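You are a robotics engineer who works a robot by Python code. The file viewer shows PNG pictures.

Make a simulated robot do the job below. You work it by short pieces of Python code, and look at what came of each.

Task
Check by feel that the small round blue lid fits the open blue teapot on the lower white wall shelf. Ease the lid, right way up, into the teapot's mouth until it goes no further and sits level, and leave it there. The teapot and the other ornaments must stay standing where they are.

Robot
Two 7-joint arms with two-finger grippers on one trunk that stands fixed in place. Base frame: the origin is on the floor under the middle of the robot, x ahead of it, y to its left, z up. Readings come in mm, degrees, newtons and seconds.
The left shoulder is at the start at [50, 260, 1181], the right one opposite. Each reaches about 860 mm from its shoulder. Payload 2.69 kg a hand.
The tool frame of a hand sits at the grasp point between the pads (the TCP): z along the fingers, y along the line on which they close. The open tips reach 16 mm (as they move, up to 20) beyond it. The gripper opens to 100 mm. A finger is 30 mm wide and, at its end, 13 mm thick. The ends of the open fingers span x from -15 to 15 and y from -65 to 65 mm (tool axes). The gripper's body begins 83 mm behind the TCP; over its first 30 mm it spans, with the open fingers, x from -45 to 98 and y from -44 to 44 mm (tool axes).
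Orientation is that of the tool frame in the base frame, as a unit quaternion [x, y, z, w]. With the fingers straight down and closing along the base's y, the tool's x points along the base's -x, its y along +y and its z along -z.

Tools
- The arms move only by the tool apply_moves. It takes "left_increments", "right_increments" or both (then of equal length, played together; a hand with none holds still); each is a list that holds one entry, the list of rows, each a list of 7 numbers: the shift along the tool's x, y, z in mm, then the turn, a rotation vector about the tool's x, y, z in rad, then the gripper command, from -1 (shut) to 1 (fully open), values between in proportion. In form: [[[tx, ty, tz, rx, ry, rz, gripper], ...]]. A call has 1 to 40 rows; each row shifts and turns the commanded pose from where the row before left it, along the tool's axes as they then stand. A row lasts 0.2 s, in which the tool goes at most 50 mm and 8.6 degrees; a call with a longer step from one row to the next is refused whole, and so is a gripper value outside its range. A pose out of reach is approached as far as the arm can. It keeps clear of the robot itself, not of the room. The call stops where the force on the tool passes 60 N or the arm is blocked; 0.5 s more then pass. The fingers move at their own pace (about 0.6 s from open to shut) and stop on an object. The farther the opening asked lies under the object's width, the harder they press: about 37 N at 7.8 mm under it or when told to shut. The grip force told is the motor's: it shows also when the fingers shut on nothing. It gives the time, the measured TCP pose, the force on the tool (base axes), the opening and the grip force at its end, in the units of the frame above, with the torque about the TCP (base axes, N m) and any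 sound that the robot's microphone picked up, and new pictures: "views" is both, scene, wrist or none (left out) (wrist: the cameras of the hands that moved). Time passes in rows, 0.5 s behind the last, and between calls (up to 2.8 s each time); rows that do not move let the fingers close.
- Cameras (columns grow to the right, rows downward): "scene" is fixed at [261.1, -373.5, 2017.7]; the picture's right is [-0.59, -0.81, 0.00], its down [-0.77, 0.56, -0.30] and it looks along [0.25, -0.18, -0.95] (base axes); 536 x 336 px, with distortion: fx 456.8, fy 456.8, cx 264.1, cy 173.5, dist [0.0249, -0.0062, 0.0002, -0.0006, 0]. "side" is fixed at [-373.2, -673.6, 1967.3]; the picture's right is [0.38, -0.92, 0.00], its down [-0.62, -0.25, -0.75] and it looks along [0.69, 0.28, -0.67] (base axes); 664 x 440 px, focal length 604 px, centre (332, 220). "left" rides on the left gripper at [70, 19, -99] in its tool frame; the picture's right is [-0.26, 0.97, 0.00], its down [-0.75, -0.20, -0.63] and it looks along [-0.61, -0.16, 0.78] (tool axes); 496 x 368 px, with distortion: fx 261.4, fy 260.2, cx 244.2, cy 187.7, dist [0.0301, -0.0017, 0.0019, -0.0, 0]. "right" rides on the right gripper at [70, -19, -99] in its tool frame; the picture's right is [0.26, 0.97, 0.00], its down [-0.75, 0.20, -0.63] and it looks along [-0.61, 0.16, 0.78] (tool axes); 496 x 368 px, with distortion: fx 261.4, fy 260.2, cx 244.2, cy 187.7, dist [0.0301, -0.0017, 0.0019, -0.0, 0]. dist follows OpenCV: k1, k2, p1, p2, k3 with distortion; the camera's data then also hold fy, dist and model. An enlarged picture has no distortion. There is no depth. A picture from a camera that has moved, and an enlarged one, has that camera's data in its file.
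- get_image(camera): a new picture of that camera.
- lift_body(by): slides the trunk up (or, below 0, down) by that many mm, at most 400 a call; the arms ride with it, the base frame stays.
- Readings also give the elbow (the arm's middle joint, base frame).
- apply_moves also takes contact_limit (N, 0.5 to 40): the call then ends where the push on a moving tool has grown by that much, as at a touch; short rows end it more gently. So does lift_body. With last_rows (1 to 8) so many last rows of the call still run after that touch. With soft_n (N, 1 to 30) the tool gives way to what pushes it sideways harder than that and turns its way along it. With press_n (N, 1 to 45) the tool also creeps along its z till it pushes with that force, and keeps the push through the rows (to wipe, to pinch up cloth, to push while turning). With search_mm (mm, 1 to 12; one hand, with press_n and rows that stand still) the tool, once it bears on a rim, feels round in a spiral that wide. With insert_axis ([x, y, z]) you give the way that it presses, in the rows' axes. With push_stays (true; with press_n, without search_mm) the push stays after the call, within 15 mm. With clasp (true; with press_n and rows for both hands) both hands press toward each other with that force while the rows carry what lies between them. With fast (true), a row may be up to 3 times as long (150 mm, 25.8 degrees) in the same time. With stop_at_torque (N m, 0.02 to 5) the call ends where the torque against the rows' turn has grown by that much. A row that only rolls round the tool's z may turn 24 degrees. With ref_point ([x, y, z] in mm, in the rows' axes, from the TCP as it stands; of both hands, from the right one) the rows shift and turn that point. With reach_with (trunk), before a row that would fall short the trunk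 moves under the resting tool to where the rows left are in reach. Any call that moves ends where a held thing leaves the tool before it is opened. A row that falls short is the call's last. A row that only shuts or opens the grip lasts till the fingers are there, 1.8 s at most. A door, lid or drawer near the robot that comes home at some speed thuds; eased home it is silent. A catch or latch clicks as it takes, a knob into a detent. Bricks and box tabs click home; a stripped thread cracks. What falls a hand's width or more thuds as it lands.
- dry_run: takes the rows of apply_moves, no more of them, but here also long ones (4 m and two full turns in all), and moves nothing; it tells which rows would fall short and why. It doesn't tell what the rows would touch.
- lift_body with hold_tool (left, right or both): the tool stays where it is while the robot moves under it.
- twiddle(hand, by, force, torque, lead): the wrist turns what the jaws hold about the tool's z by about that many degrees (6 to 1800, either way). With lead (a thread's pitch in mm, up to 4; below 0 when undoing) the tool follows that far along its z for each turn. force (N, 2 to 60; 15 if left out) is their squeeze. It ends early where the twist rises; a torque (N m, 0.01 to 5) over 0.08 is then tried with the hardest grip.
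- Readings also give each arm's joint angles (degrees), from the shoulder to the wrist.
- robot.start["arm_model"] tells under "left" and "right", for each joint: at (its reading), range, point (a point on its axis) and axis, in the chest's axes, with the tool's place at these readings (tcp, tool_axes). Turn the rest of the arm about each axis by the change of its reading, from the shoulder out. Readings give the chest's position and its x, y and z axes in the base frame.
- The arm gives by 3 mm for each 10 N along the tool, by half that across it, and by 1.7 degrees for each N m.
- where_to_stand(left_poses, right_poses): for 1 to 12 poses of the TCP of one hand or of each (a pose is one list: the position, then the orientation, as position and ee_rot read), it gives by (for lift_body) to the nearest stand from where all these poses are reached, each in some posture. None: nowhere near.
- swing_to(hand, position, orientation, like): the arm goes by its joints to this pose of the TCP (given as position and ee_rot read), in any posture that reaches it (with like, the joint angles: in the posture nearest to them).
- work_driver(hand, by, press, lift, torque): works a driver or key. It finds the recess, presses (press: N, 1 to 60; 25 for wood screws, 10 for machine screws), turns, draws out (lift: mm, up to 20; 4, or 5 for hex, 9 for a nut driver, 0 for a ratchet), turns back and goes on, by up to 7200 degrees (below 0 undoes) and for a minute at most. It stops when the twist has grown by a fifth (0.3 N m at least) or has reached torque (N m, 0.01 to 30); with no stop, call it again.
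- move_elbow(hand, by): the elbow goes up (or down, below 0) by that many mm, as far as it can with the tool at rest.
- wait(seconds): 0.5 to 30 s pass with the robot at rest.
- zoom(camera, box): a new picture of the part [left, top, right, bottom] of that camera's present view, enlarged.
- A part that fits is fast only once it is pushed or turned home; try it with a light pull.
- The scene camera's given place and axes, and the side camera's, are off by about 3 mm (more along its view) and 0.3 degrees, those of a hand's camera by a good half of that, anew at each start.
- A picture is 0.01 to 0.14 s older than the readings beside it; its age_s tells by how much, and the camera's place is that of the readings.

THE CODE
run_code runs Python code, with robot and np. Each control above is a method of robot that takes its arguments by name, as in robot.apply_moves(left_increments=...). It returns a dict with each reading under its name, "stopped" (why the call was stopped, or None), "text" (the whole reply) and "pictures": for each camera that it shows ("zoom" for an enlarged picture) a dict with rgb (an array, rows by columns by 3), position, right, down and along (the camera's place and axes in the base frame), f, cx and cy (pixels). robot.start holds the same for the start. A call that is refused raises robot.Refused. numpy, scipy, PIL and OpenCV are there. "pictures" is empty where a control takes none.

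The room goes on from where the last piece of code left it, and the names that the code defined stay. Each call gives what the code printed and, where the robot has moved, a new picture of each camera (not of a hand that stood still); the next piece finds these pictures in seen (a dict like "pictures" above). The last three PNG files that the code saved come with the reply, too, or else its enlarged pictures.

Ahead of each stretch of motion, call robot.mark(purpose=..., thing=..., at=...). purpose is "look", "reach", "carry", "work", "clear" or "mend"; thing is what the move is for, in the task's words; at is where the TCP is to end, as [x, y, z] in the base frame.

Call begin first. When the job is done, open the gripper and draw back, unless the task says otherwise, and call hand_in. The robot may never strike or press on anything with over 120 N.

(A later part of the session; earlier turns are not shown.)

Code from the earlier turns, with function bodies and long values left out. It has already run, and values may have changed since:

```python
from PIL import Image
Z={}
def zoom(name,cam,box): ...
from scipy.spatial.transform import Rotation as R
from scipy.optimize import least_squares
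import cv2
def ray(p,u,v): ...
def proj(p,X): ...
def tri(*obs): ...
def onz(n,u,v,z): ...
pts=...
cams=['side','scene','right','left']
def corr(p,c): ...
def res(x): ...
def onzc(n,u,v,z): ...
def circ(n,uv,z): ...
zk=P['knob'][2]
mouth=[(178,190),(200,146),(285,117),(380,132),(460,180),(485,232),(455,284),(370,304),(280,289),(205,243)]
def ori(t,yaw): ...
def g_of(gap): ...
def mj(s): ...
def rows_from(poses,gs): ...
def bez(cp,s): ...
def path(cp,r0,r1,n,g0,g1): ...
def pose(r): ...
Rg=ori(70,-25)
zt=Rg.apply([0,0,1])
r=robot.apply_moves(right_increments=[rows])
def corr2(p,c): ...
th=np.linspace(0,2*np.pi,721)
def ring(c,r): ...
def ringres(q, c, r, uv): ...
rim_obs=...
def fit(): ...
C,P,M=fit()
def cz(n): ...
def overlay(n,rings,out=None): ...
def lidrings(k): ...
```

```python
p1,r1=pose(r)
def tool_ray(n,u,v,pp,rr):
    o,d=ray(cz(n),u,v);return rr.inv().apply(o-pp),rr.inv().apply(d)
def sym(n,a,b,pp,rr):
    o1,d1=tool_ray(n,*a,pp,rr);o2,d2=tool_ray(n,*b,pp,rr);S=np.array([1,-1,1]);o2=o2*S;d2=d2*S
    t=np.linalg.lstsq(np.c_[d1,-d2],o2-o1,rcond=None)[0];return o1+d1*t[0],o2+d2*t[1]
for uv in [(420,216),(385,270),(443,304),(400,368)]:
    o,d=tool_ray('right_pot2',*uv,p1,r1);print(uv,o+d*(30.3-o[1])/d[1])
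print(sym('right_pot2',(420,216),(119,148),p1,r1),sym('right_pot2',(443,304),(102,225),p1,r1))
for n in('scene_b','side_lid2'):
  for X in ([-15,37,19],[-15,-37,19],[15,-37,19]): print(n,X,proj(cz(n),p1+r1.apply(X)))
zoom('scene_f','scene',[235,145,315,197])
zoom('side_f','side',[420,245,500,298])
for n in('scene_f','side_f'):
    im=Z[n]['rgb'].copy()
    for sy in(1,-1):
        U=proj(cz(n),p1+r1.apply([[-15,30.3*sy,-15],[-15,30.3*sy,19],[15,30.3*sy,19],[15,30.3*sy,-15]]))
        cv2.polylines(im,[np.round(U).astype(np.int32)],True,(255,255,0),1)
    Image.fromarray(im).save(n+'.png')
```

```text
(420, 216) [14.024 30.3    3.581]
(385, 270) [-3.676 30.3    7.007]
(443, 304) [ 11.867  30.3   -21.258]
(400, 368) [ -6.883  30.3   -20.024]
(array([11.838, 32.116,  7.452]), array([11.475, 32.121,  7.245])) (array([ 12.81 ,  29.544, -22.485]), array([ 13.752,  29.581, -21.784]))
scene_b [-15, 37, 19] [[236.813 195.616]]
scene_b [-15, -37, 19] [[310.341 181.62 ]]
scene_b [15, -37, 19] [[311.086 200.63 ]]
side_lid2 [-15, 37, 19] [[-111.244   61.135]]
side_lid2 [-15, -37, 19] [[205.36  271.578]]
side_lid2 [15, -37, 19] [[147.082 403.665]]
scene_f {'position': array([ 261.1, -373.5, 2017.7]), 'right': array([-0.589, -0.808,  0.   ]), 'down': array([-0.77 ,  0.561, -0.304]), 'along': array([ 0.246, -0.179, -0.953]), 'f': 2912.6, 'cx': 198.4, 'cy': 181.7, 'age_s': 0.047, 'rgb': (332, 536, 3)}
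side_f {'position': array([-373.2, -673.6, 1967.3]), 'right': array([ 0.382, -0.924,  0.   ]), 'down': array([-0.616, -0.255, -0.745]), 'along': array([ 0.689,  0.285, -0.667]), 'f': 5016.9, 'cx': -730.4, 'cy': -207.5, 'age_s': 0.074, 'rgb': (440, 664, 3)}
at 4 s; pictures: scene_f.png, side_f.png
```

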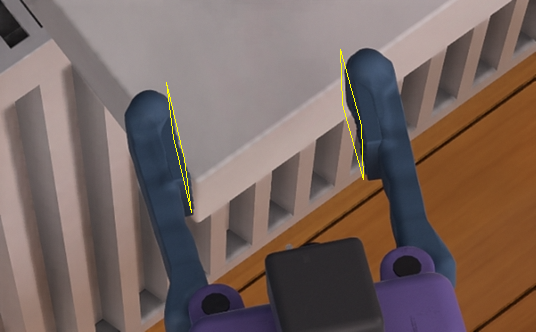

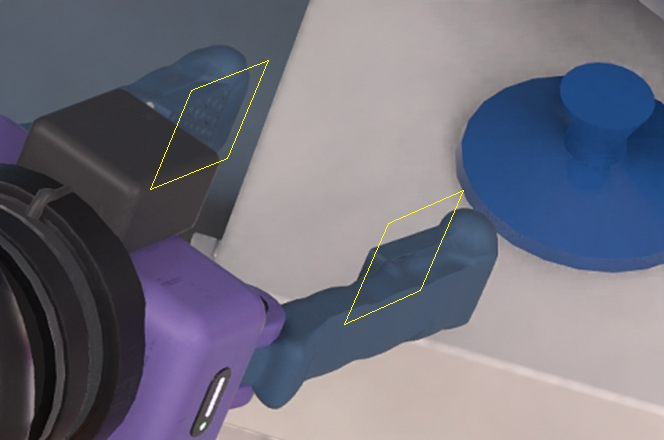

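```python
hd=np.array([np.cos(np.radians(-25)),np.sin(np.radians(-25)),0])
pg=P['knob2']+2*hd+[0,0,2]
robot.mark(purpose='reach',thing='small round blue lid',at=[float(v) for v in pg])
rows=path([p1,pg-45*zt,pg],r1,Rg,9,.2,0.0)
r=robot.apply_moves(right_increments=[rows])
def show(r): print({k:v for k,v in r.items() if k.startswith('right') or k in('stopped','time')}); print([l for l in r['text'].split('\n') if not l.startswith(('left','right','chest','trunk','time'))])
show(r);print(pg)
zoom('right_lid3','right',[150,20,350,220]);zoom('scene_lid3','scene',[238,108,308,158]);zoom('side_lid3','side',[455,240,525,287])
for n in('right_lid3','scene_lid3','side_lid3'): overlay(n,lidrings(P['knob2']))
```

```text
{'stopped': None, 'time': 6.2, 'right_position': [596.2, -645.0, 1047.1], 'right_ee_rot': [0.179, 0.799, -0.126, 0.56], 'right_ft_force': [0.9, -0.5, 0.0], 'right_ft_torque': [-0.01, 0.01, 0.0], 'right_finger_gap': 49.9, 'right_grasp_force': 0.0, 'right_joint angles': [15.8, 58.1, 3.6, 91.3, -154.6, 46.1, -147.5], 'right_elbow': [113.1, -542.5, 1019.4], "right joints allow a turn about the tool's z of": [360.0, -50.0]}
[]
[ 594.38  -645.675 1047.037]
right_lid3 {'position': array([ 482.8, -611.9, 1015. ]), 'right': array([ 0.332,  0.911, -0.242]), 'down': array([-0.218,  0.324,  0.921]), 'along': array([ 0.918, -0.253,  0.306]), 'f': 483.2, 'cx': 237.3, 'cy': 308.8, 'age_s': 0.051, 'rgb': (369, 496, 3)}
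scene_lid3 {'position': array([ 261.1, -373.5, 2017.7]), 'right': array([-0.589, -0.808,  0.   ]), 'down': array([-0.77 ,  0.561, -0.304]), 'along': array([ 0.246, -0.179, -0.953]), 'f': 3028.7, 'cx': 209.0, 'cy': 434.2, 'age_s': 0.103, 'rgb': (332, 536, 3)}
side_lid3 {'position': array([-373.2, -673.6, 1967.3]), 'right': array([ 0.382, -0.924,  0.   ]), 'down': array([-0.616, -0.255, -0.745]), 'along': array([ 0.689,  0.285, -0.667]), 'f': 5658.6, 'cx': -1147.1, 'cy': -187.2, 'age_s': 0.063, 'rgb': (440, 664, 3)}
at 6 s; pictures: scene, right, side, right_lid3_ov.png, scene_lid3_ov.png, side_lid3_ov.png
```

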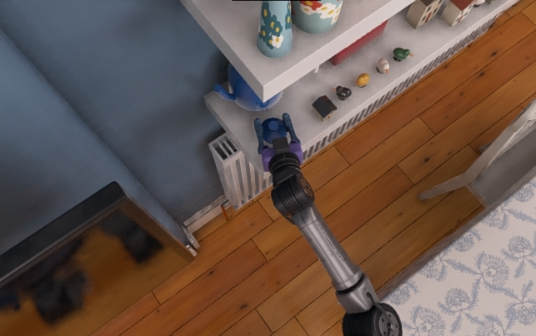

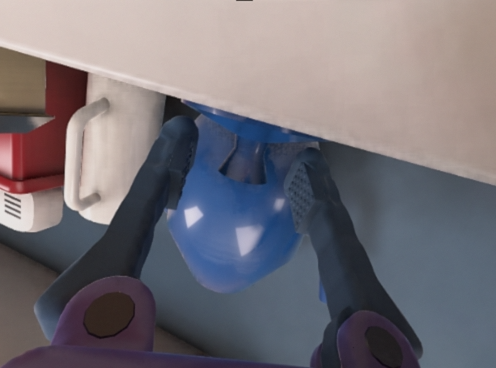

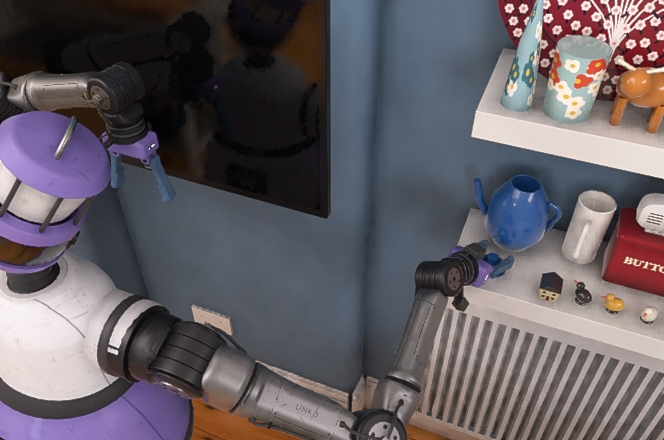

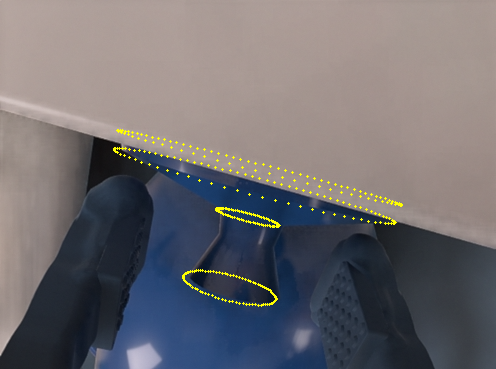

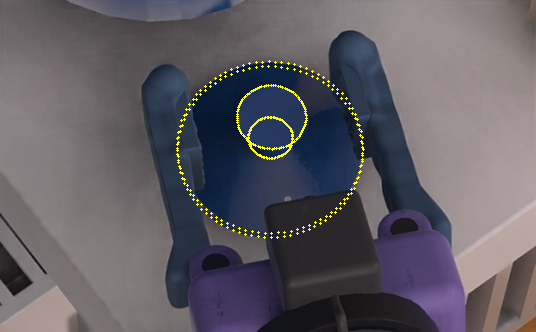

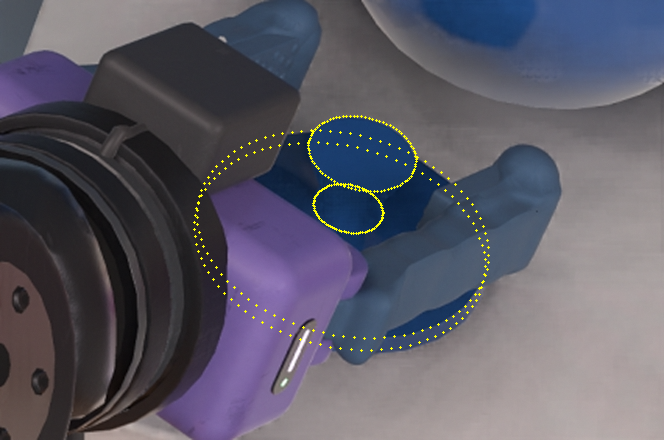

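```python
G=g_of(17.5)
r=robot.apply_moves(right_increments=[[[0,0,0,0,0,0,g_of(g)] for g in (38,28,22,17.5,17.5)]]);show(r)
zoom('right_lid4','right',[150,60,350,220]);zoom('scene_lid4','scene',[238,108,308,158]);zoom('side_lid4','side',[455,240,525,287])
for n in('right_lid4','scene_lid4','side_lid4'): overlay(n,lidrings(P['knob2']))
```

```text
{'stopped': None, 'time': 8.2, 'right_position': [596.4, -644.8, 1047.0], 'right_ee_rot': [0.179, 0.799, -0.126, 0.56], 'right_ft_force': [0.6, -0.3, 0.6], 'right_mean force': [0.01, -0.07, 0.04], 'right_ft_torque': [0.02, 0.0, 0.01], 'right_finger_gap': 18.1, 'right_grasp_force': 0.1, 'right_joint angles': [15.8, 58.0, 3.6, 91.3, -154.7, 46.2, -147.5], 'right_elbow': [117.4, -536.8, 1016.5], "right joints allow a turn about the tool's z of": [360.0, -50.0]}
[]
right_lid4 {'position': array([ 483. , -611.8, 1014.9]), 'right': array([ 0.332,  0.911, -0.242]), 'down': array([-0.218,  0.324,  0.921]), 'along': array([ 0.918, -0.253,  0.306]), 'f': 601.9, 'cx': 234.8, 'cy': 294.1, 'age_s': 0.05, 'rgb': (369, 496, 3)}
scene_lid4 {'position': array([ 261.1, -373.5, 2017.7]), 'right': array([-0.589, -0.808,  0.   ]), 'down': array([-0.77 ,  0.561, -0.304]), 'along': array([ 0.246, -0.179, -0.953]), 'f': 3028.7, 'cx': 209.0, 'cy': 434.2, 'age_s': 0.103, 'rgb': (332, 536, 3)}
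side_lid4 {'position': array([-373.2, -673.6, 1967.3]), 'right': array([ 0.382, -0.924,  0.   ]), 'down': array([-0.616, -0.255, -0.745]), 'along': array([ 0.689,  0.285, -0.667]), 'f': 5658.6, 'cx': -1147.1, 'cy': -187.2, 'age_s': 0.063, 'rgb': (440, 664, 3)}
at 8 s; pictures: scene, right, side, right_lid4_ov.png, scene_lid4_ov.png, side_lid4_ov.png
```

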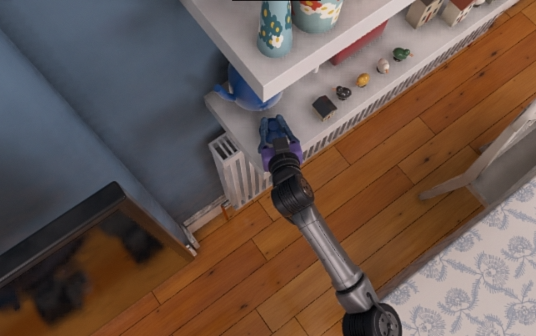

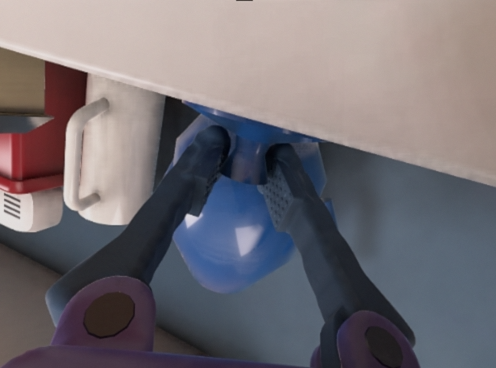

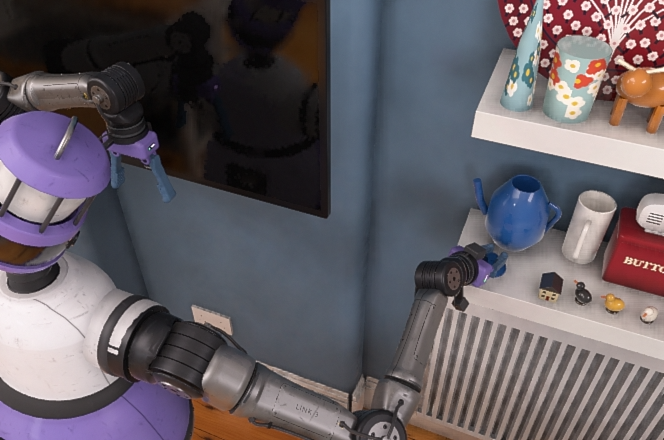

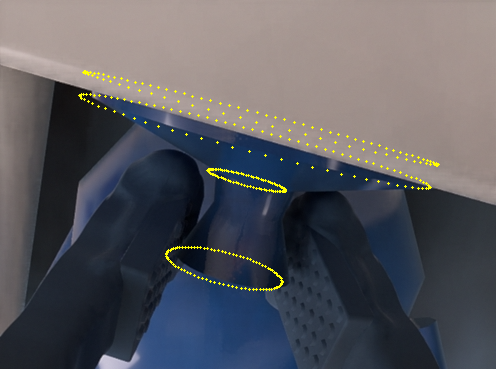

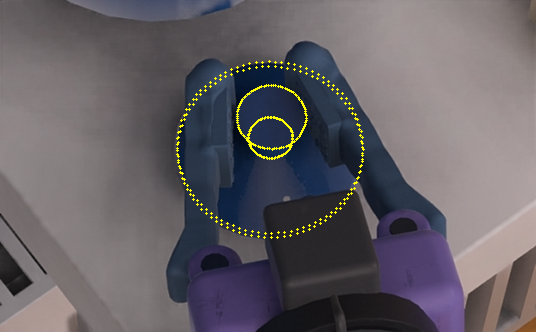

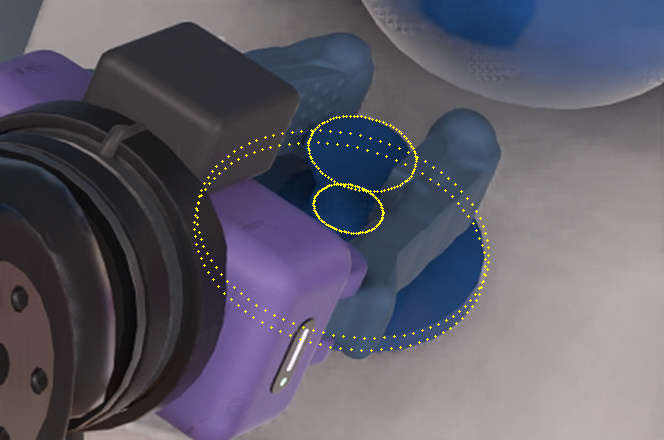

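```python
G=g_of(12.1)
r=robot.apply_moves(right_increments=[[[0,0,0,0,0,0,G]]*3]);show(r)
zoom('right_lid4','right',[150,60,350,220]);zoom('scene_lid4','scene',[238,108,308,158]);zoom('side_lid4','side',[455,240,525,287])
for n in('right_lid4','scene_lid4','side_lid4'): overlay(n,lidrings(P['knob2']))
```

```text
{'stopped': None, 'time': 9.4, 'right_position': [596.4, -644.8, 1047.0], 'right_ee_rot': [0.178, 0.799, -0.126, 0.56], 'right_ft_force': [0.8, 1.3, 0.0], 'right_mean force': [0.23, -0.23, 0.03], 'right_ft_torque': [0.01, 0.02, -0.01], 'right_finger_gap': 16.1, 'right_grasp_force': 11.3, 'right_joint angles': [15.8, 58.0, 3.6, 91.3, -154.7, 46.2, -147.5], 'right_elbow': [117.4, -536.8, 1016.5], "right joints allow a turn about the tool's z of": [360.0, -50.0]}
[]
right_lid4 {'position': array([ 483. , -611.8, 1014.9]), 'right': array([ 0.333,  0.911, -0.243]), 'down': array([-0.217,  0.325,  0.92 ]), 'along': array([ 0.918, -0.253,  0.306]), 'f': 601.9, 'cx': 234.8, 'cy': 294.1, 'age_s': 0.05, 'rgb': (369, 496, 3)}
scene_lid4 {'position': array([ 261.1, -373.5, 2017.7]), 'right': array([-0.589, -0.808,  0.   ]), 'down': array([-0.77 ,  0.561, -0.304]), 'along': array([ 0.246, -0.179, -0.953]), 'f': 3028.7, 'cx': 209.0, 'cy': 434.2, 'age_s': 0.102, 'rgb': (332, 536, 3)}
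side_lid4 {'position': array([-373.2, -673.6, 1967.3]), 'right': array([ 0.382, -0.924,  0.   ]), 'down': array([-0.616, -0.255, -0.745]), 'along': array([ 0.689,  0.285, -0.667]), 'f': 5658.6, 'cx': -1147.1, 'cy': -187.2, 'age_s': 0.062, 'rgb': (440, 664, 3)}
at 9 s; pictures: scene, side, right_lid4_ov.png, scene_lid4_ov.png, side_lid4_ov.png
```

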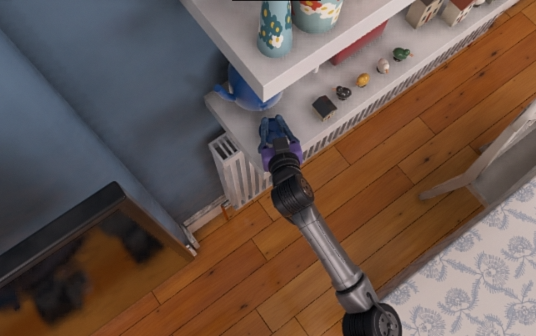

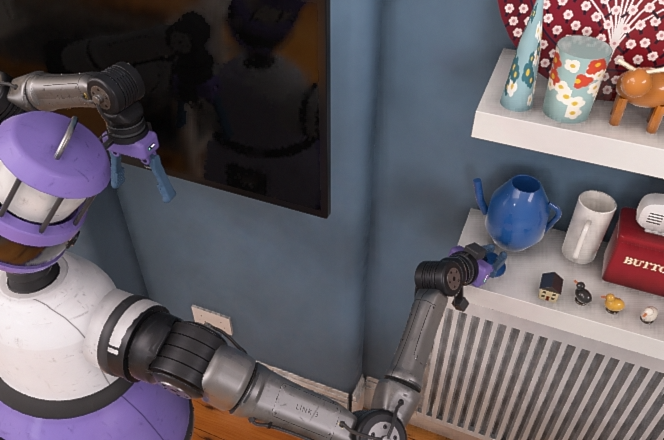

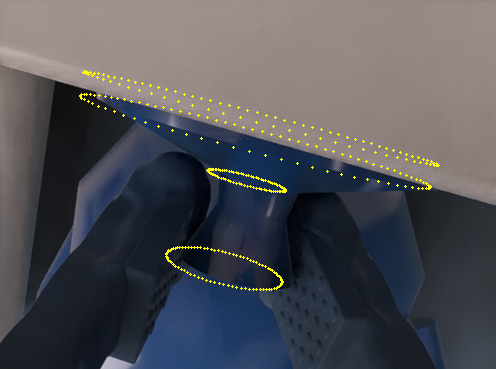

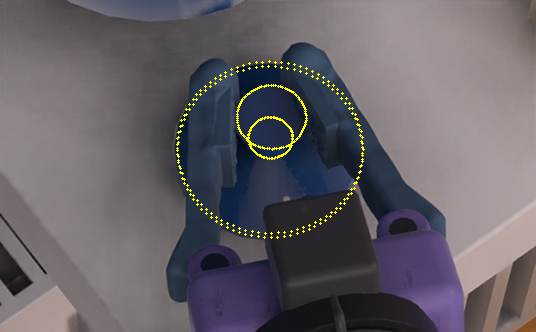

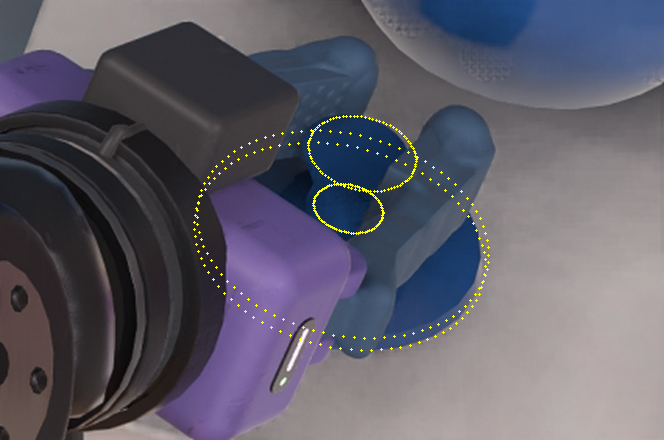

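```python
p2,r2=pose(r)
k_tool=r2.inv().apply(P['knob2']-p2);print('knob in tool',k_tool)
seat=M[:3]+[0,0,30]-Rg.apply(k_tool);hover=seat+[0,0,20]
cp=[p2,p2-12*hd+[0,0,30],p2-35*hd+[0,0,70],np.r_[(p2-25*hd)[:2],1240],np.r_[(p2+20*hd)[:2],1236],hover]
cl=[]
for s in np.linspace(0,1,60):
    q=bez(cp,s);b=q+Rg.apply(k_tool)-[0,0,30];d=np.linalg.norm(b[:2]-M[:2])-33
    zz=np.linspace(1015,1175,81);rr=np.interp(zz,[1015,1040,1075,1135,1175],[45,65,68,60,32])
    cl.append((np.min(np.hypot(np.maximum(d-rr,0),b[2]+2-zz)),q[2]))
cl=np.array(cl);print('min clearance',cl[:,0].min(),'top',cl[:,1].max())
rows=path(cp,r2,Rg,20,G,G)
d=robot.dry_run(right_increments=[rows])['text'];print(d)
if cl[:,0].min()>15 and 'every row' in d:
    robot.mark(purpose='carry',thing='small round blue lid',at=[float(v) for v in seat])
    r=robot.apply_moves(right_increments=[rows]);show(r);print(hover)
    zoom('right_h','right',[140,30,370,200]);zoom('side_h','side',[490,150,565,200])
```

```text
knob in tool [ 3.026 -1.655 -2.578]
min clearance 14.337745971930172 top 1230.0200358686031
every row is in reach
at 9 s; pictures: scene, side
```

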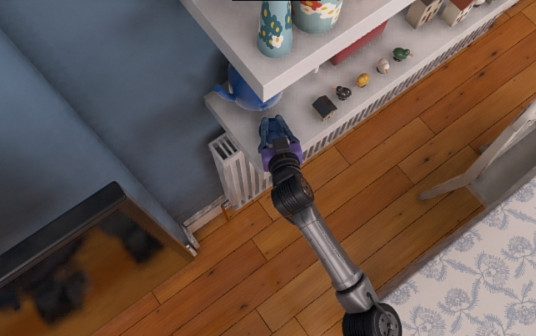

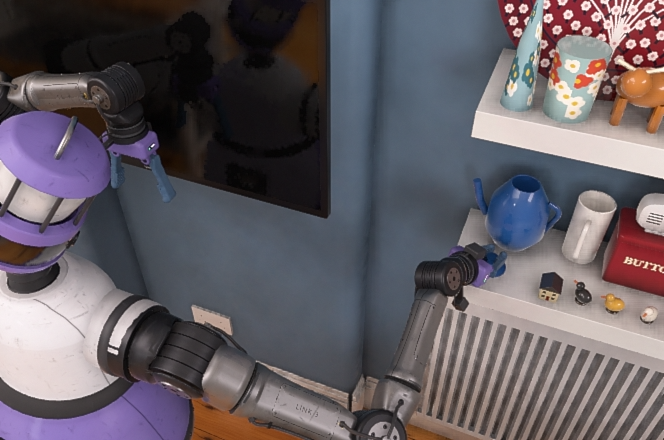

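```python
print(cl[::4].T)
robot.mark(purpose='carry',thing='small round blue lid',at=[float(v) for v in seat])
r=robot.apply_moves(right_increments=[rows]);show(r);print(hover)
zoom('right_h','right',[140,30,370,200]);zoom('side_h','side',[490,150,565,200])
```

```text
[[  19.085   15.753   14.969   17.848   19.581   23.243   25.718   25.953
    26.729   30.023   29.144   23.877   22.695   25.017   24.144]
 [1047.    1057.828 1070.547 1085.58  1102.84  1121.843 1141.808 1161.767
  1180.667 1197.479 1211.303 1221.471 1227.657 1229.979 1229.106]]
{'stopped': None, 'time': 13.9, 'right_position': [697.7, -670.0, 1224.6], 'right_ee_rot': [0.174, 0.801, -0.122, 0.559], 'right_ft_force': [0.3, 0.6, -1.2], 'right_ft_torque': [-0.01, -0.03, -0.03], 'right_finger_gap': 16.1, 'right_grasp_force': 10.3, 'right_joint angles': [78.5, 57.1, -42.7, 58.2, -137.7, 50.0, -161.0], 'right_elbow': [239.9, -530.2, 1157.0], "right joints allow a turn about the tool's z of": [350.0, -10.0]}
[]
[ 697.343 -670.125 1227.125]
right_h {'position': array([ 584.6, -638. , 1195.3]), 'right': array([ 0.322,  0.915, -0.243]), 'down': array([-0.221,  0.323,  0.92 ]), 'along': array([ 0.921, -0.243,  0.306]), 'f': 566.9, 'cx': 224.8, 'cy': 341.5, 'age_s': 0.032, 'rgb': (369, 496, 3)}
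side_h {'position': array([-373.2, -673.6, 1967.3]), 'right': array([ 0.382, -0.924,  0.   ]), 'down': array([-0.616, -0.255, -0.745]), 'along': array([ 0.689,  0.285, -0.667]), 'f': 5319.1, 'cx': -1388.4, 'cy': 616.0, 'age_s': 0.045, 'rgb': (440, 664, 3)}
at 14 s; pictures: scene, right, side, right_h.png, side_h.png
```

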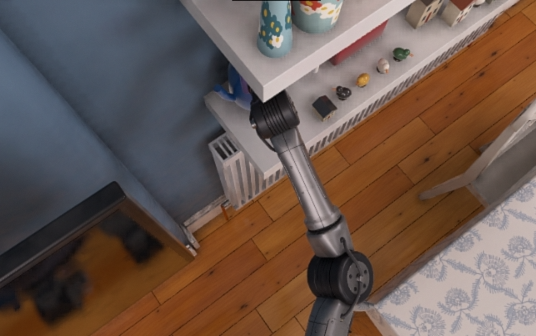

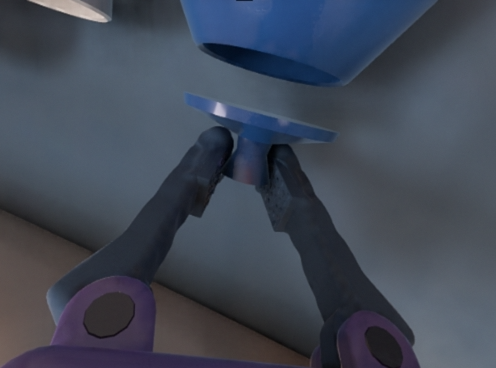

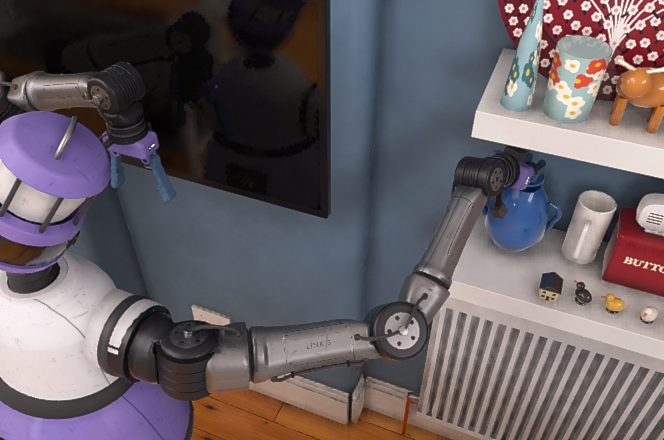

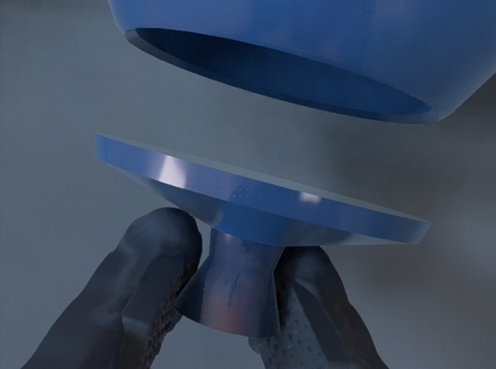

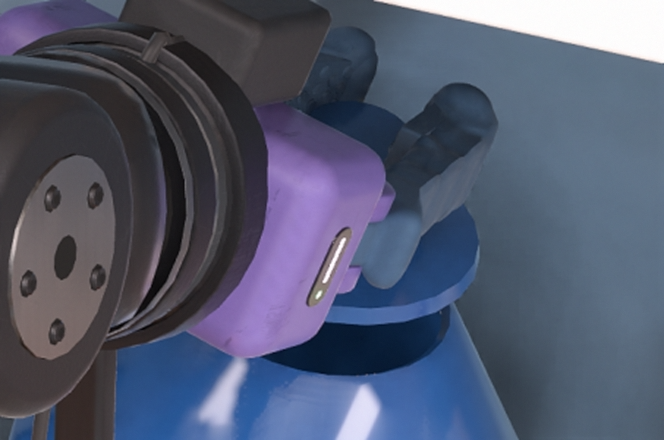

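```python
zoom('right_hl','right',[175,30,275,130]);zoom('right_hr','right',[260,55,360,155]);zoom('side_h2','side',[515,163,560,196])
p3,r3=pose(r)
def ring3(c,rad,n):
    n=n/np.linalg.norm(n);a=np.cross([0,1,0],n);a/=np.linalg.norm(a);b=np.cross(n,a)
    return c+rad*(np.outer(np.cos(th),a)+np.outer(np.sin(th),b))
def ov3(n,k,nn,m):
    im=Z[n]['rgb'].astype(float);im=np.clip(255*(im/255)**.7,0,255).astype(np.uint8)
    for X,col in [(ring3(k-nn*h,rr,nn),(255,255,0)) for h,rr in((0,12),(26,33),(30,33))]+[(ring(m[:3],m[3]),(255,0,0)),(ring(m[:3],m[4]),(255,0,0))]:
        for u in proj(cz(n),X)[::10]: cv2.circle(im,(int(round(u[0])),int(round(u[1]))),1,col,-1)
    Image.fromarray(im).save(n+'_ov.png')
k3=p3+r3.apply(k_tool);n3=(r3*r2.inv()).apply([0,0,1]);print(k3,n3)
for n in('right_hl','right_hr','side_h2'): ov3(n,k3,n3,M)
```

```text
right_hl {'position': array([ 584.6, -638. , 1195.3]), 'right': array([ 0.322,  0.915, -0.243]), 'down': array([-0.221,  0.323,  0.92 ]), 'along': array([ 0.921, -0.243,  0.306]), 'f': 970.0, 'cx': 318.8, 'cy': 583.6, 'age_s': 0.032, 'rgb': (369, 496, 3)}
right_hr {'position': array([ 584.6, -638. , 1195.3]), 'right': array([ 0.322,  0.915, -0.243]), 'down': array([-0.221,  0.323,  0.92 ]), 'along': array([ 0.921, -0.243,  0.306]), 'f': 965.3, 'cx': 6.3, 'cy': 489.9, 'age_s': 0.032, 'rgb': (369, 496, 3)}
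side_h2 {'position': array([-373.2, -673.6, 1967.3]), 'right': array([ 0.382, -0.924,  0.   ]), 'down': array([-0.616, -0.255, -0.745]), 'along': array([ 0.689,  0.285, -0.667]), 'f': 8059.3, 'cx': -2408.0, 'cy': 760.0, 'age_s': 0.045, 'rgb': (440, 664, 3)}
[ 693.862 -670.068 1222.65 ] [ 0.003 -0.003  1.   ]
at 14 s; pictures: right_hl_ov.png, right_hr_ov.png, side_h2_ov.png
```

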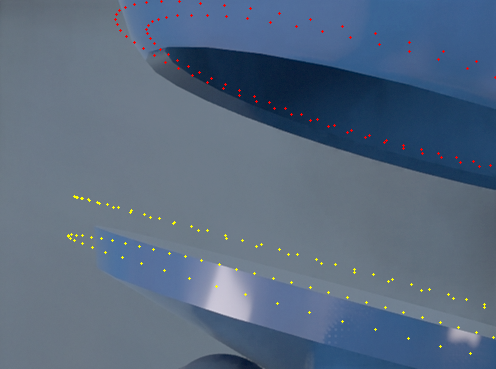

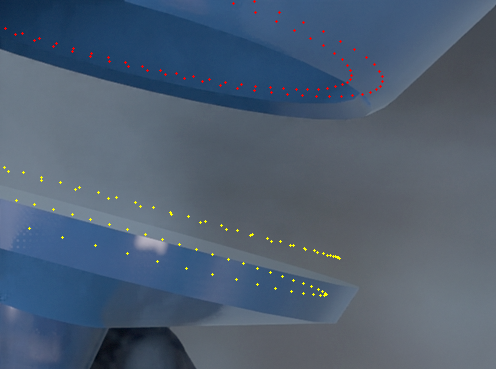

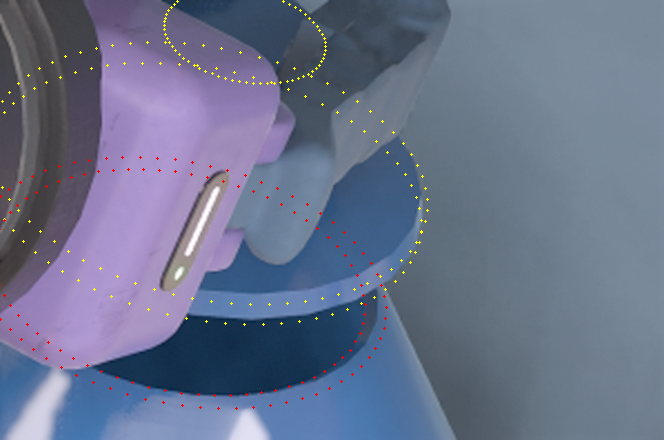

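```python
zoom('side_pot3','side',[465,165,585,255])
a=Z['side_pot']['rgb'].astype(int);b=Z['side_pot3']['rgb'].astype(int)
Image.fromarray(np.clip(128+3*(a-b),0,255).astype(np.uint8)).save('diff.png')
g=robot.get_image(camera='right');print(g['text'],g.keys())
zoom('right_h2','right',[180,28,356,158])
def big(n,k=2):
    im=Z[n]['rgb'].astype(float);im=np.clip(255*(im/255)**.7,0,255).astype(np.uint8)
    Image.fromarray(cv2.resize(im,None,fx=k,fy=k,interpolation=cv2.INTER_CUBIC)).save(n+'_big.png')
big('right_h2');overlay('side_mouth',[(M[:3],M[3]),(M[:3],M[4])])
Image.fromarray(np.clip(128+3*(a-b),0,255).astype(np.uint8)).save('diff.png')
```

```text
side_pot3 {'position': array([-373.2, -673.6, 1967.3]), 'right': array([ 0.382, -0.924,  0.   ]), 'down': array([-0.616, -0.255, -0.745]), 'along': array([ 0.689,  0.285, -0.667]), 'f': 2955.1, 'cx': -611.6, 'cy': 268.9, 'age_s': 0.045, 'rgb': (440, 664, 3)}
taken dict_keys(['stopped', 'text', 'taken', 'pictures'])
right_h2 {'position': array([ 584.6, -638. , 1195.3]), 'right': array([ 0.322,  0.915, -0.243]), 'down': array([-0.221,  0.323,  0.92 ]), 'along': array([ 0.921, -0.243,  0.306]), 'f': 739.6, 'cx': 181.2, 'cy': 451.6, 'age_s': 0.032, 'rgb': (369, 496, 3)}
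at 14 s; pictures: right_h2_big.png, side_mouth_ov.png, diff.png
```

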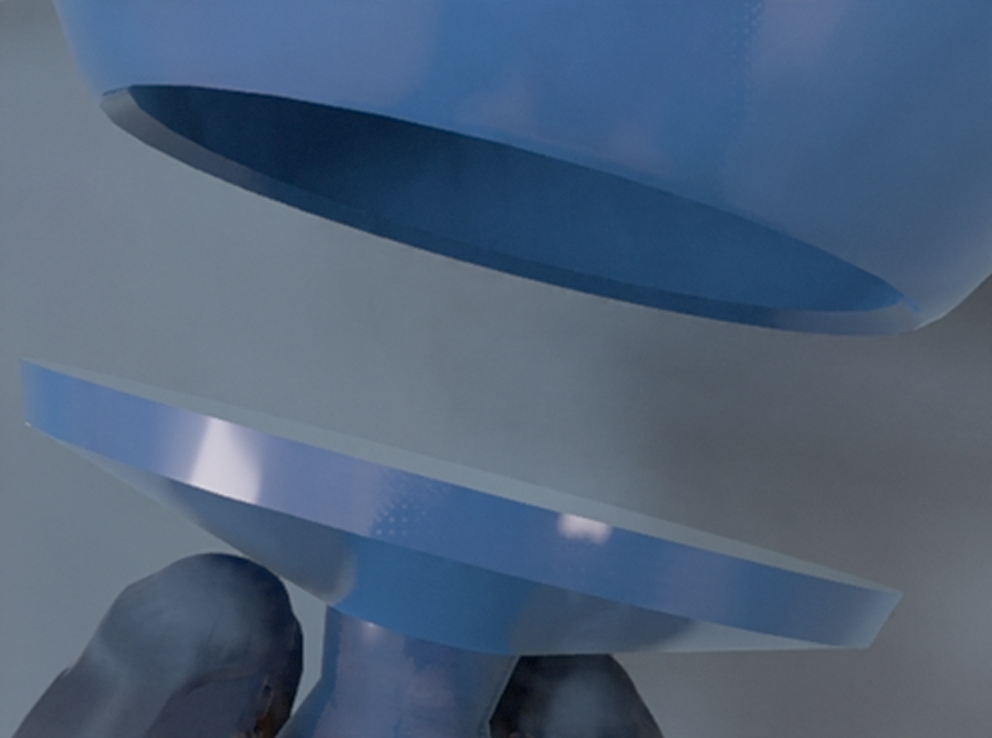

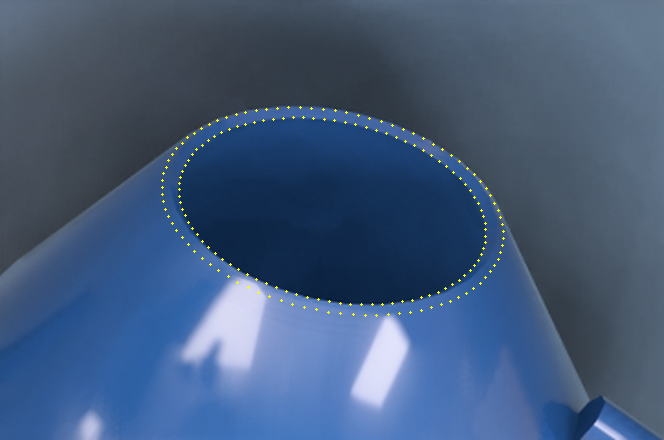

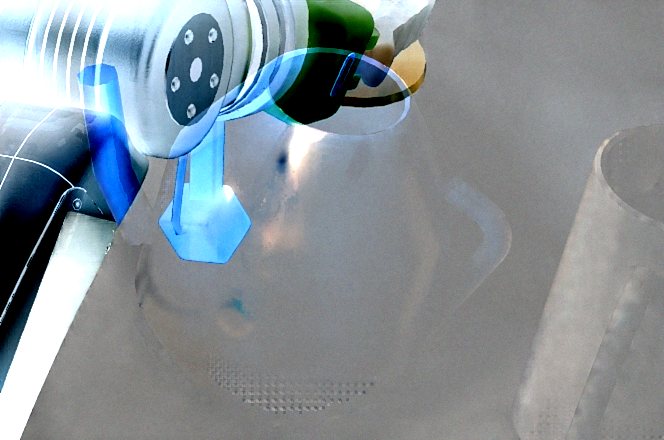

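```python
h=lambda L:[((u+.5)/2-.5,(v+.5)/2-.5) for u,v in L]
ridge=[('side_mouth',[(205,243),(280,289),(370,304),(455,284),(235,113),(300,106),(380,120),(440,147),(173,192)]),
       ('side_h2',[(110,375),(170,391),(240,395),(310,383),(360,353),(378,310)]),
       ('right_h2',h([(102,98),(150,85),(260,94),(430,127),(600,172),(750,222),(870,277),(918,312),(130,133),(250,193),(400,243),(570,288),(730,322),(860,334)]))]
lid_top=[('right_h2',h([(200,487),(360,535),(520,576),(690,617)])),('side_h2',[(200,296),(250,301),(310,296),(365,275),(405,243),(420,200),(410,160)])]
lid_bot=[('right_h2',h([(220,419),(400,469),(590,516),(760,562),(250,408),(450,461),(650,516),(800,561)])),('side_h2',[(195,312),(250,319),(320,311),(375,290),(410,260)])]
def ringres3(q,X,uv):
    U=proj(q,X);d=np.linalg.norm(X.mean(0)-q['position'])/q['f'];out=[];a=U[:-1];b=U[1:]-a
    for w in np.array(uv,float):
        t=np.clip(((w-a)*b).sum(1)/(b*b).sum(1),0,1);e=w-a-b*t[:,None]
        i=np.argmin((e*e).sum(1));out.append(np.sign(b[i,0]*e[i,1]-b[i,1]*e[i,0])*np.linalg.norm(e[i])*d)
    return np.array(out)
def ends(q,X,a,b):
    U=proj(q,X);d=np.linalg.norm(X.mean(0)-q['position'])/q['f'];a=np.array(a,float);b=np.array(b,float);e=(b-a)/np.linalg.norm(b-a);s=U@e
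    return np.array([s.min()-a@e,s.max()-b@e])*d
def fit2():
    names=list(pts)
    x0=np.r_[np.concatenate([C[c] for c in cams]),np.concatenate([P[n] for n in names]),691,-669,1177,30, 694,-668,1195.6,0,0,33,4]
    def res(x):
        Cc={c:x[6*i:6*i+6] for i,c in enumerate(cams)};Pp={n:x[24+3*i:27+3*i] for i,n in enumerate(names)};m=x[-11:-7];L=x[-7:]
        cam=lambda im:corr2(Z[im],Cc[im.split('_')[0]])
        r=[]
        for c in cams:
            s=1 if c in('side','scene') else .6
            r+=list(Cc[c][:3]/(np.array([3,3,5])*s))+list(Cc[c][3:]/np.radians(.3*s))
        for n in names:
            for im,u,v in pts[n]:
                q=cam(im);d=np.linalg.norm(Pp[n]-q['position'])
                r+=list((proj(q,Pp[n])[0]-[u,v])*d/q['f']/(.4 if n[:4] in('knob','spou') else 1))
        r+=[(Pp['corner'][2]-Pp['back'][2])/.7,(Pp['knob'][2]-Pp['knob2'][2])/.2]+list((Pp['corner'][:2]-Pp['cornerb'][:2])/.7)+list((Pp['ut'][:2]-Pp['ub'][:2])/.7)
        nn=np.array([L[3],L[4],1]);nn/=np.linalg.norm(nn)
        Xb=ring3(L[:3],L[5],nn);Xt=Xb+nn*L[6]
        for X,ob in((ring(m[:3],m[3]),ridge),(Xt,lid_top),(Xb,lid_bot)):
            for im,uv in ob: r+=list(ringres3(cam(im),X,uv)/(.5 if 'side' in im else .2))
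        r+=list(ends(cam('right_h2'),Xb,*h([(22,359),(903,594)]))/.2)+list(ends(cam('right_h2'),Xt,*h([(26,423),(868,648)]))/.2)
        r+=list(ends(cam('right_lid2'),ring(Pp['knob2']-[0,0,26],L[5]),(52,86),(426,191))/.4)
        r+=list(ends(cam('scene_lid2'),ring(Pp['knob2']-[0,0,28],L[5]),(147.5,170),(394,170))/.4)
        return np.array(r)
    s=least_squares(res,x0,x_scale='jac');x=s.x
    Cc={c:x[6*i:6*i+6] for i,c in enumerate(cams)};Pp={n:x[24+3*i:27+3*i] for i,n in enumerate(names)}
    print(s.cost,len(s.fun));print({c:np.r_[Cc[c][:3],np.degrees(Cc[c][3:])] for c in Cc});print(Pp)
    return Cc,Pp,x[-11:-7],x[-7:]
C,P2,M2,L=fit2()
print('ridge',M2,'lid',L,'tilt',np.degrees(L[3:5]),'delta',M2[:3]-L[:3])
nn=np.array([L[3],L[4],1]);nn/=np.linalg.norm(nn)
for n in('right_h2','side_h2'): ov3(n,L[:3]+30*nn,nn,np.r_[M2,M2[3]])
overlay('right_rim2',[(M2[:3],M2[3])])
```

```text
44.571070505093445 139
{'side': array([-0.533, -0.991, -2.496, -0.431, -0.033, -0.345]), 'scene': array([-0.307,  1.116,  5.057,  0.18 ,  0.121,  0.162]), 'right': array([ 0.322, -1.25 , -5.211, -0.029,  0.098, -0.068]), 'left': array([ 0.311,  0.581,  1.298, -0.085,  0.079, -0.047])}
{'knob': array([ 552.525, -607.974, 1044.999]), 'corner': array([ 519.615, -563.198, 1014.536]), 'cornerb': array([ 519.413, -563.57 ,  965.382]), 'back': array([ 765.756, -562.795, 1014.391]), 'spout': array([ 692.921, -569.855, 1156.656]), 'ut': array([ 519.437, -562.445, 1427.353]), 'ub': array([ 519.498, -563.011, 1377.583]), 'knob2': array([ 593.652, -645.668, 1045.039])}
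ridge [ 695.367 -669.589 1177.245   30.159] lid [ 694.913 -667.931 1194.843   -0.001   -0.003   33.23     4.034] tilt [-0.036 -0.162] delta [  0.455  -1.658 -17.598]
at 14 s; pictures: right_h2_ov.png, side_h2_ov.png, right_rim2_ov.png
```

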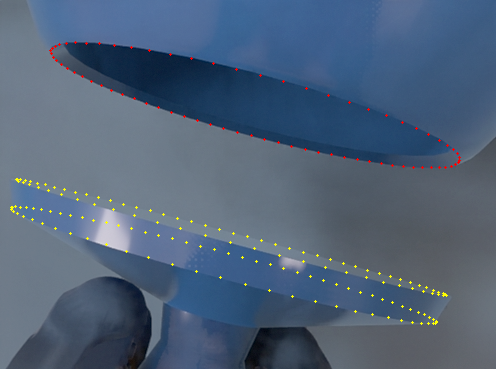

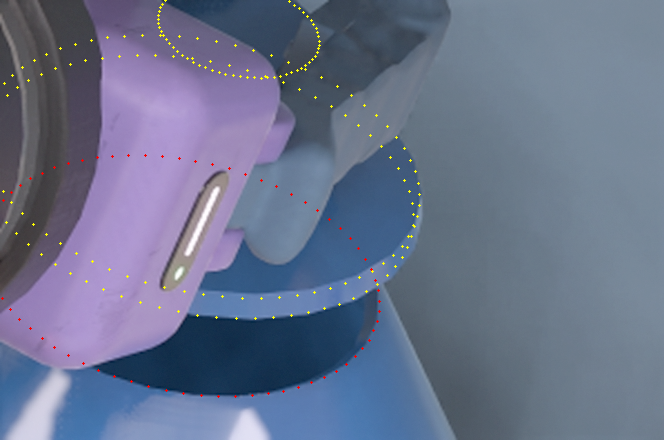

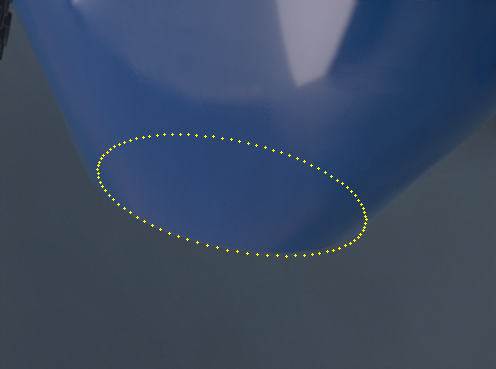

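```python
def fit3():
    x0=np.r_[np.zeros(6),M2[3],L]
    def res(x):
        def cam(im):
            q=cz(im);q['position']=q['position']+(x[:3] if 'side' in im else x[3:6]);return q
        Lx=x[7:];nn=np.array([Lx[3],Lx[4],1]);nn/=np.linalg.norm(nn)
        Xb=ring3(Lx[:3],Lx[5],nn);Xt=Xb+nn*Lx[6]
        r=list(x[:3]/4)+list(x[3:6]/6)
        for X,ob in((ring(M2[:3],x[6]),ridge),(Xt,lid_top),(Xb,lid_bot)):
            for im,uv in ob: r+=list(ringres3(cam(im),X,uv)/(.5 if 'side' in im else .2))
        r+=list(ends(cam('right_h2'),Xb,*h([(22,359),(903,594)]))/.2)+list(ends(cam('right_h2'),Xt,*h([(26,423),(868,648)]))/.2)
        e=ends(cz('right_lid2'),ring(P2['knob2']-[0,0,26],Lx[5]),(52,86),(426,191));r.append((e[1]-e[0])/.8)
        e=ends(cz('scene_lid2'),ring(P2['knob2']-[0,0,28],Lx[5]),(147.5,170),(394,170));r.append((e[1]-e[0])/.4)
        e=ends(cz('side_lid2'),np.r_[ring(P2['knob2']-[0,0,26],Lx[5]),ring(P2['knob2']-[0,0,30],Lx[5])],(166,230),(516,230));r.append((e[1]-e[0])/.4)
        return np.array(r)
    s=least_squares(res,x0,x_scale='jac');x=s.x
    print(s.cost,x,'delta',M2[:3]-x[7:10],'tilt',np.degrees(x[10:12]));print(s.fun)
    return M2[:3]-x[7:10]
dl=fit3()
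```

```text
27.325064431703314 [  -1.085    0.037    0.832   -0.304    0.07     0.04    30.221  694.942
 -667.931 1194.892   -0.001   -0.003   33.327    4.044] delta [  0.425  -1.658 -17.647] tilt [-0.032 -0.152]
[-0.271  0.009  0.208 -0.051  0.012  0.007 -0.658  0.146 -0.365 -1.405
  0.536 -0.071 -0.375 -0.055 -0.173  0.175  0.023 -0.35  -0.102  0.242
 -0.347  0.382  0.24   0.189  0.129  0.197  0.218 -0.551  0.366 -0.042
  0.987  0.339 -0.264  0.14  -0.552 -0.191 -0.506  0.291  0.396  0.439
  0.736  0.671 -0.328 -0.385 -0.574 -0.782 -0.491 -0.467  1.009  0.008
 -0.211 -0.023  0.052  0.771 -1.098 -0.124  0.019  0.776  2.04   2.543
 -2.785 -3.552  3.158  0.172 -0.037 -1.016]
at 14 s; pictures: none, as the robot has not moved
```

```python
def arc(X,which):
    a=np.degrees(th)
    if which=='near': return X[(a>95)&(a<235)]
    if which=='far': return np.r_[X[(a>265)&(a<360)],X[a<65]]
    return X
lid_obs=[('t','near','right_h2',h([(200,487),(360,535),(520,576),(690,617)])),('t','all','side_h2',lid_top[1][1]),
 ('b','near','right_h2',h([(220,419),(400,469),(590,516),(760,562)])),('b','far','right_h2',h([(250,408),(450,461),(650,516),(800,561)])),('b','all','side_h2',lid_bot[1][1])]
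def fit3():
    x0=np.r_[np.zeros(6),M2[3],L[:3]-M2[:3]+[-1,0,.3],L[3:]]
    def res(x):
        def cam(im):
            q=cz(im);q['position']=q['position']+(x[:3] if 'side' in im else x[3:6]);return q
        Lx=x[7:];nn=np.array([Lx[3],Lx[4],1]);nn/=np.linalg.norm(nn)
        Xb=ring3(M2[:3]+Lx[:3],Lx[5],nn);Xt=Xb+nn*Lx[6]
        r=list(x[:3]/4)+list(x[3:6]/6)
        for im,uv in ridge: r+=list(ringres3(cam(im),ring(M2[:3],x[6]),uv)/(.5 if 'side' in im else .2))
        for tb,w,im,uv in lid_obs: r+=list(ringres3(cam(im),arc(Xt if tb=='t' else Xb,w),uv)/(.5 if 'side' in im else .2))
        r+=list(ends(cam('right_h2'),Xb,*h([(22,359),(903,594)]))/.2)+list(ends(cam('right_h2'),Xt,*h([(26,423),(868,648)]))/.2)
        e=ends(cz('right_lid2'),ring(P2['knob2']-[0,0,26],Lx[5]),(52,86),(426,191));r.append((e[1]-e[0])/.8)
        e=ends(cz('scene_lid2'),ring(P2['knob2']-[0,0,28],Lx[5]),(147.5,170),(394,170));r.append((e[1]-e[0])/.4)
        e=ends(cz('side_lid2'),np.r_[ring(P2['knob2']-[0,0,26],Lx[5]),ring(P2['knob2']-[0,0,30],Lx[5])],(166,230),(516,230));r.append((e[1]-e[0])/.4)
        return np.array(r)
    s=least_squares(res,x0,x_scale='jac');x=s.x
    print(s.cost,x,'delta',-x[7:10],'tilt',np.degrees(x[10:12]));print(s.fun)
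    return x
X3=fit3();dl=-X3[7:10]
```

```text
26.968482834119577 [-1.055  0.032  0.807 -0.283  0.066  0.037 30.217 -0.387  1.659 17.644
 -0.001 -0.004 33.328  4.045] delta [  0.387  -1.659 -17.644] tilt [-0.055 -0.239]
[-0.264  0.008  0.202 -0.047  0.011  0.006 -0.655  0.154 -0.354 -1.388
  0.53  -0.074 -0.376 -0.052 -0.175  0.183  0.032 -0.338 -0.087  0.261
 -0.33   0.36   0.232  0.184  0.126  0.194  0.217 -0.552  0.366 -0.048
  0.985  0.338 -0.265  0.14  -0.552 -0.278 -0.439  0.271  0.442  0.448
  0.728  0.647 -0.358 -0.403 -0.568 -0.77  -0.519 -0.403  0.856  0.162
 -0.07  -0.008 -0.082  0.656 -1.088 -0.132 -0.002  0.757  2.039  2.582
 -2.77  -3.549  3.138  0.178 -0.027 -1.006]
at 14 s; pictures: none, as the robot has not moved
```

```python
rows=path([p3,p3+[1.0,-1.8,-5],p3+[1.0,-1.8,-13.5]],r3,r3,6,G,G)
r=robot.apply_moves(right_increments=[rows+[[0,0,0,0,0,0,G]]*2],contact_limit=3);show(r)
zoom('right_i','right',[180,55,356,185]);zoom('side_i','side',[515,167,560,200]);big('right_i');big('side_i',1.5)
```

```text
{'stopped': None, 'time': 15.6, 'right_position': [697.2, -672.3, 1211.8], 'right_ee_rot': [0.175, 0.801, -0.122, 0.559], 'right_ft_force': [-0.4, 0.2, -0.9], 'right_mean force': [-0.32, 0.58, -1.02], 'right_ft_torque': [0.03, 0.0, -0.03], 'right_finger_gap': 16.1, 'right_grasp_force': 10.7, 'right_joint angles': [76.6, 57.8, -42.7, 58.7, -137.5, 48.4, -160.2], 'right_elbow': [239.1, -532.1, 1152.7], "right joints allow a turn about the tool's z of": [350.0, -10.0]}
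[]
right_i {'position': array([ 585.4, -641.3, 1181.3]), 'right': array([ 0.322,  0.915, -0.242]), 'down': array([-0.22 ,  0.321,  0.921]), 'along': array([ 0.921, -0.243,  0.305]), 'f': 739.6, 'cx': 181.2, 'cy': 375.9, 'age_s': 0.048, 'rgb': (369, 496, 3)}
side_i {'position': array([-373.2, -673.6, 1967.3]), 'right': array([ 0.382, -0.924,  0.   ]), 'down': array([-0.616, -0.255, -0.745]), 'along': array([ 0.689,  0.285, -0.667]), 'f': 8059.3, 'cx': -2408.0, 'cy': 706.7, 'age_s': 0.061, 'rgb': (440, 664, 3)}
at 16 s; pictures: scene, right, side, side_i.png, right_i_big.png, side_i_big.png
```

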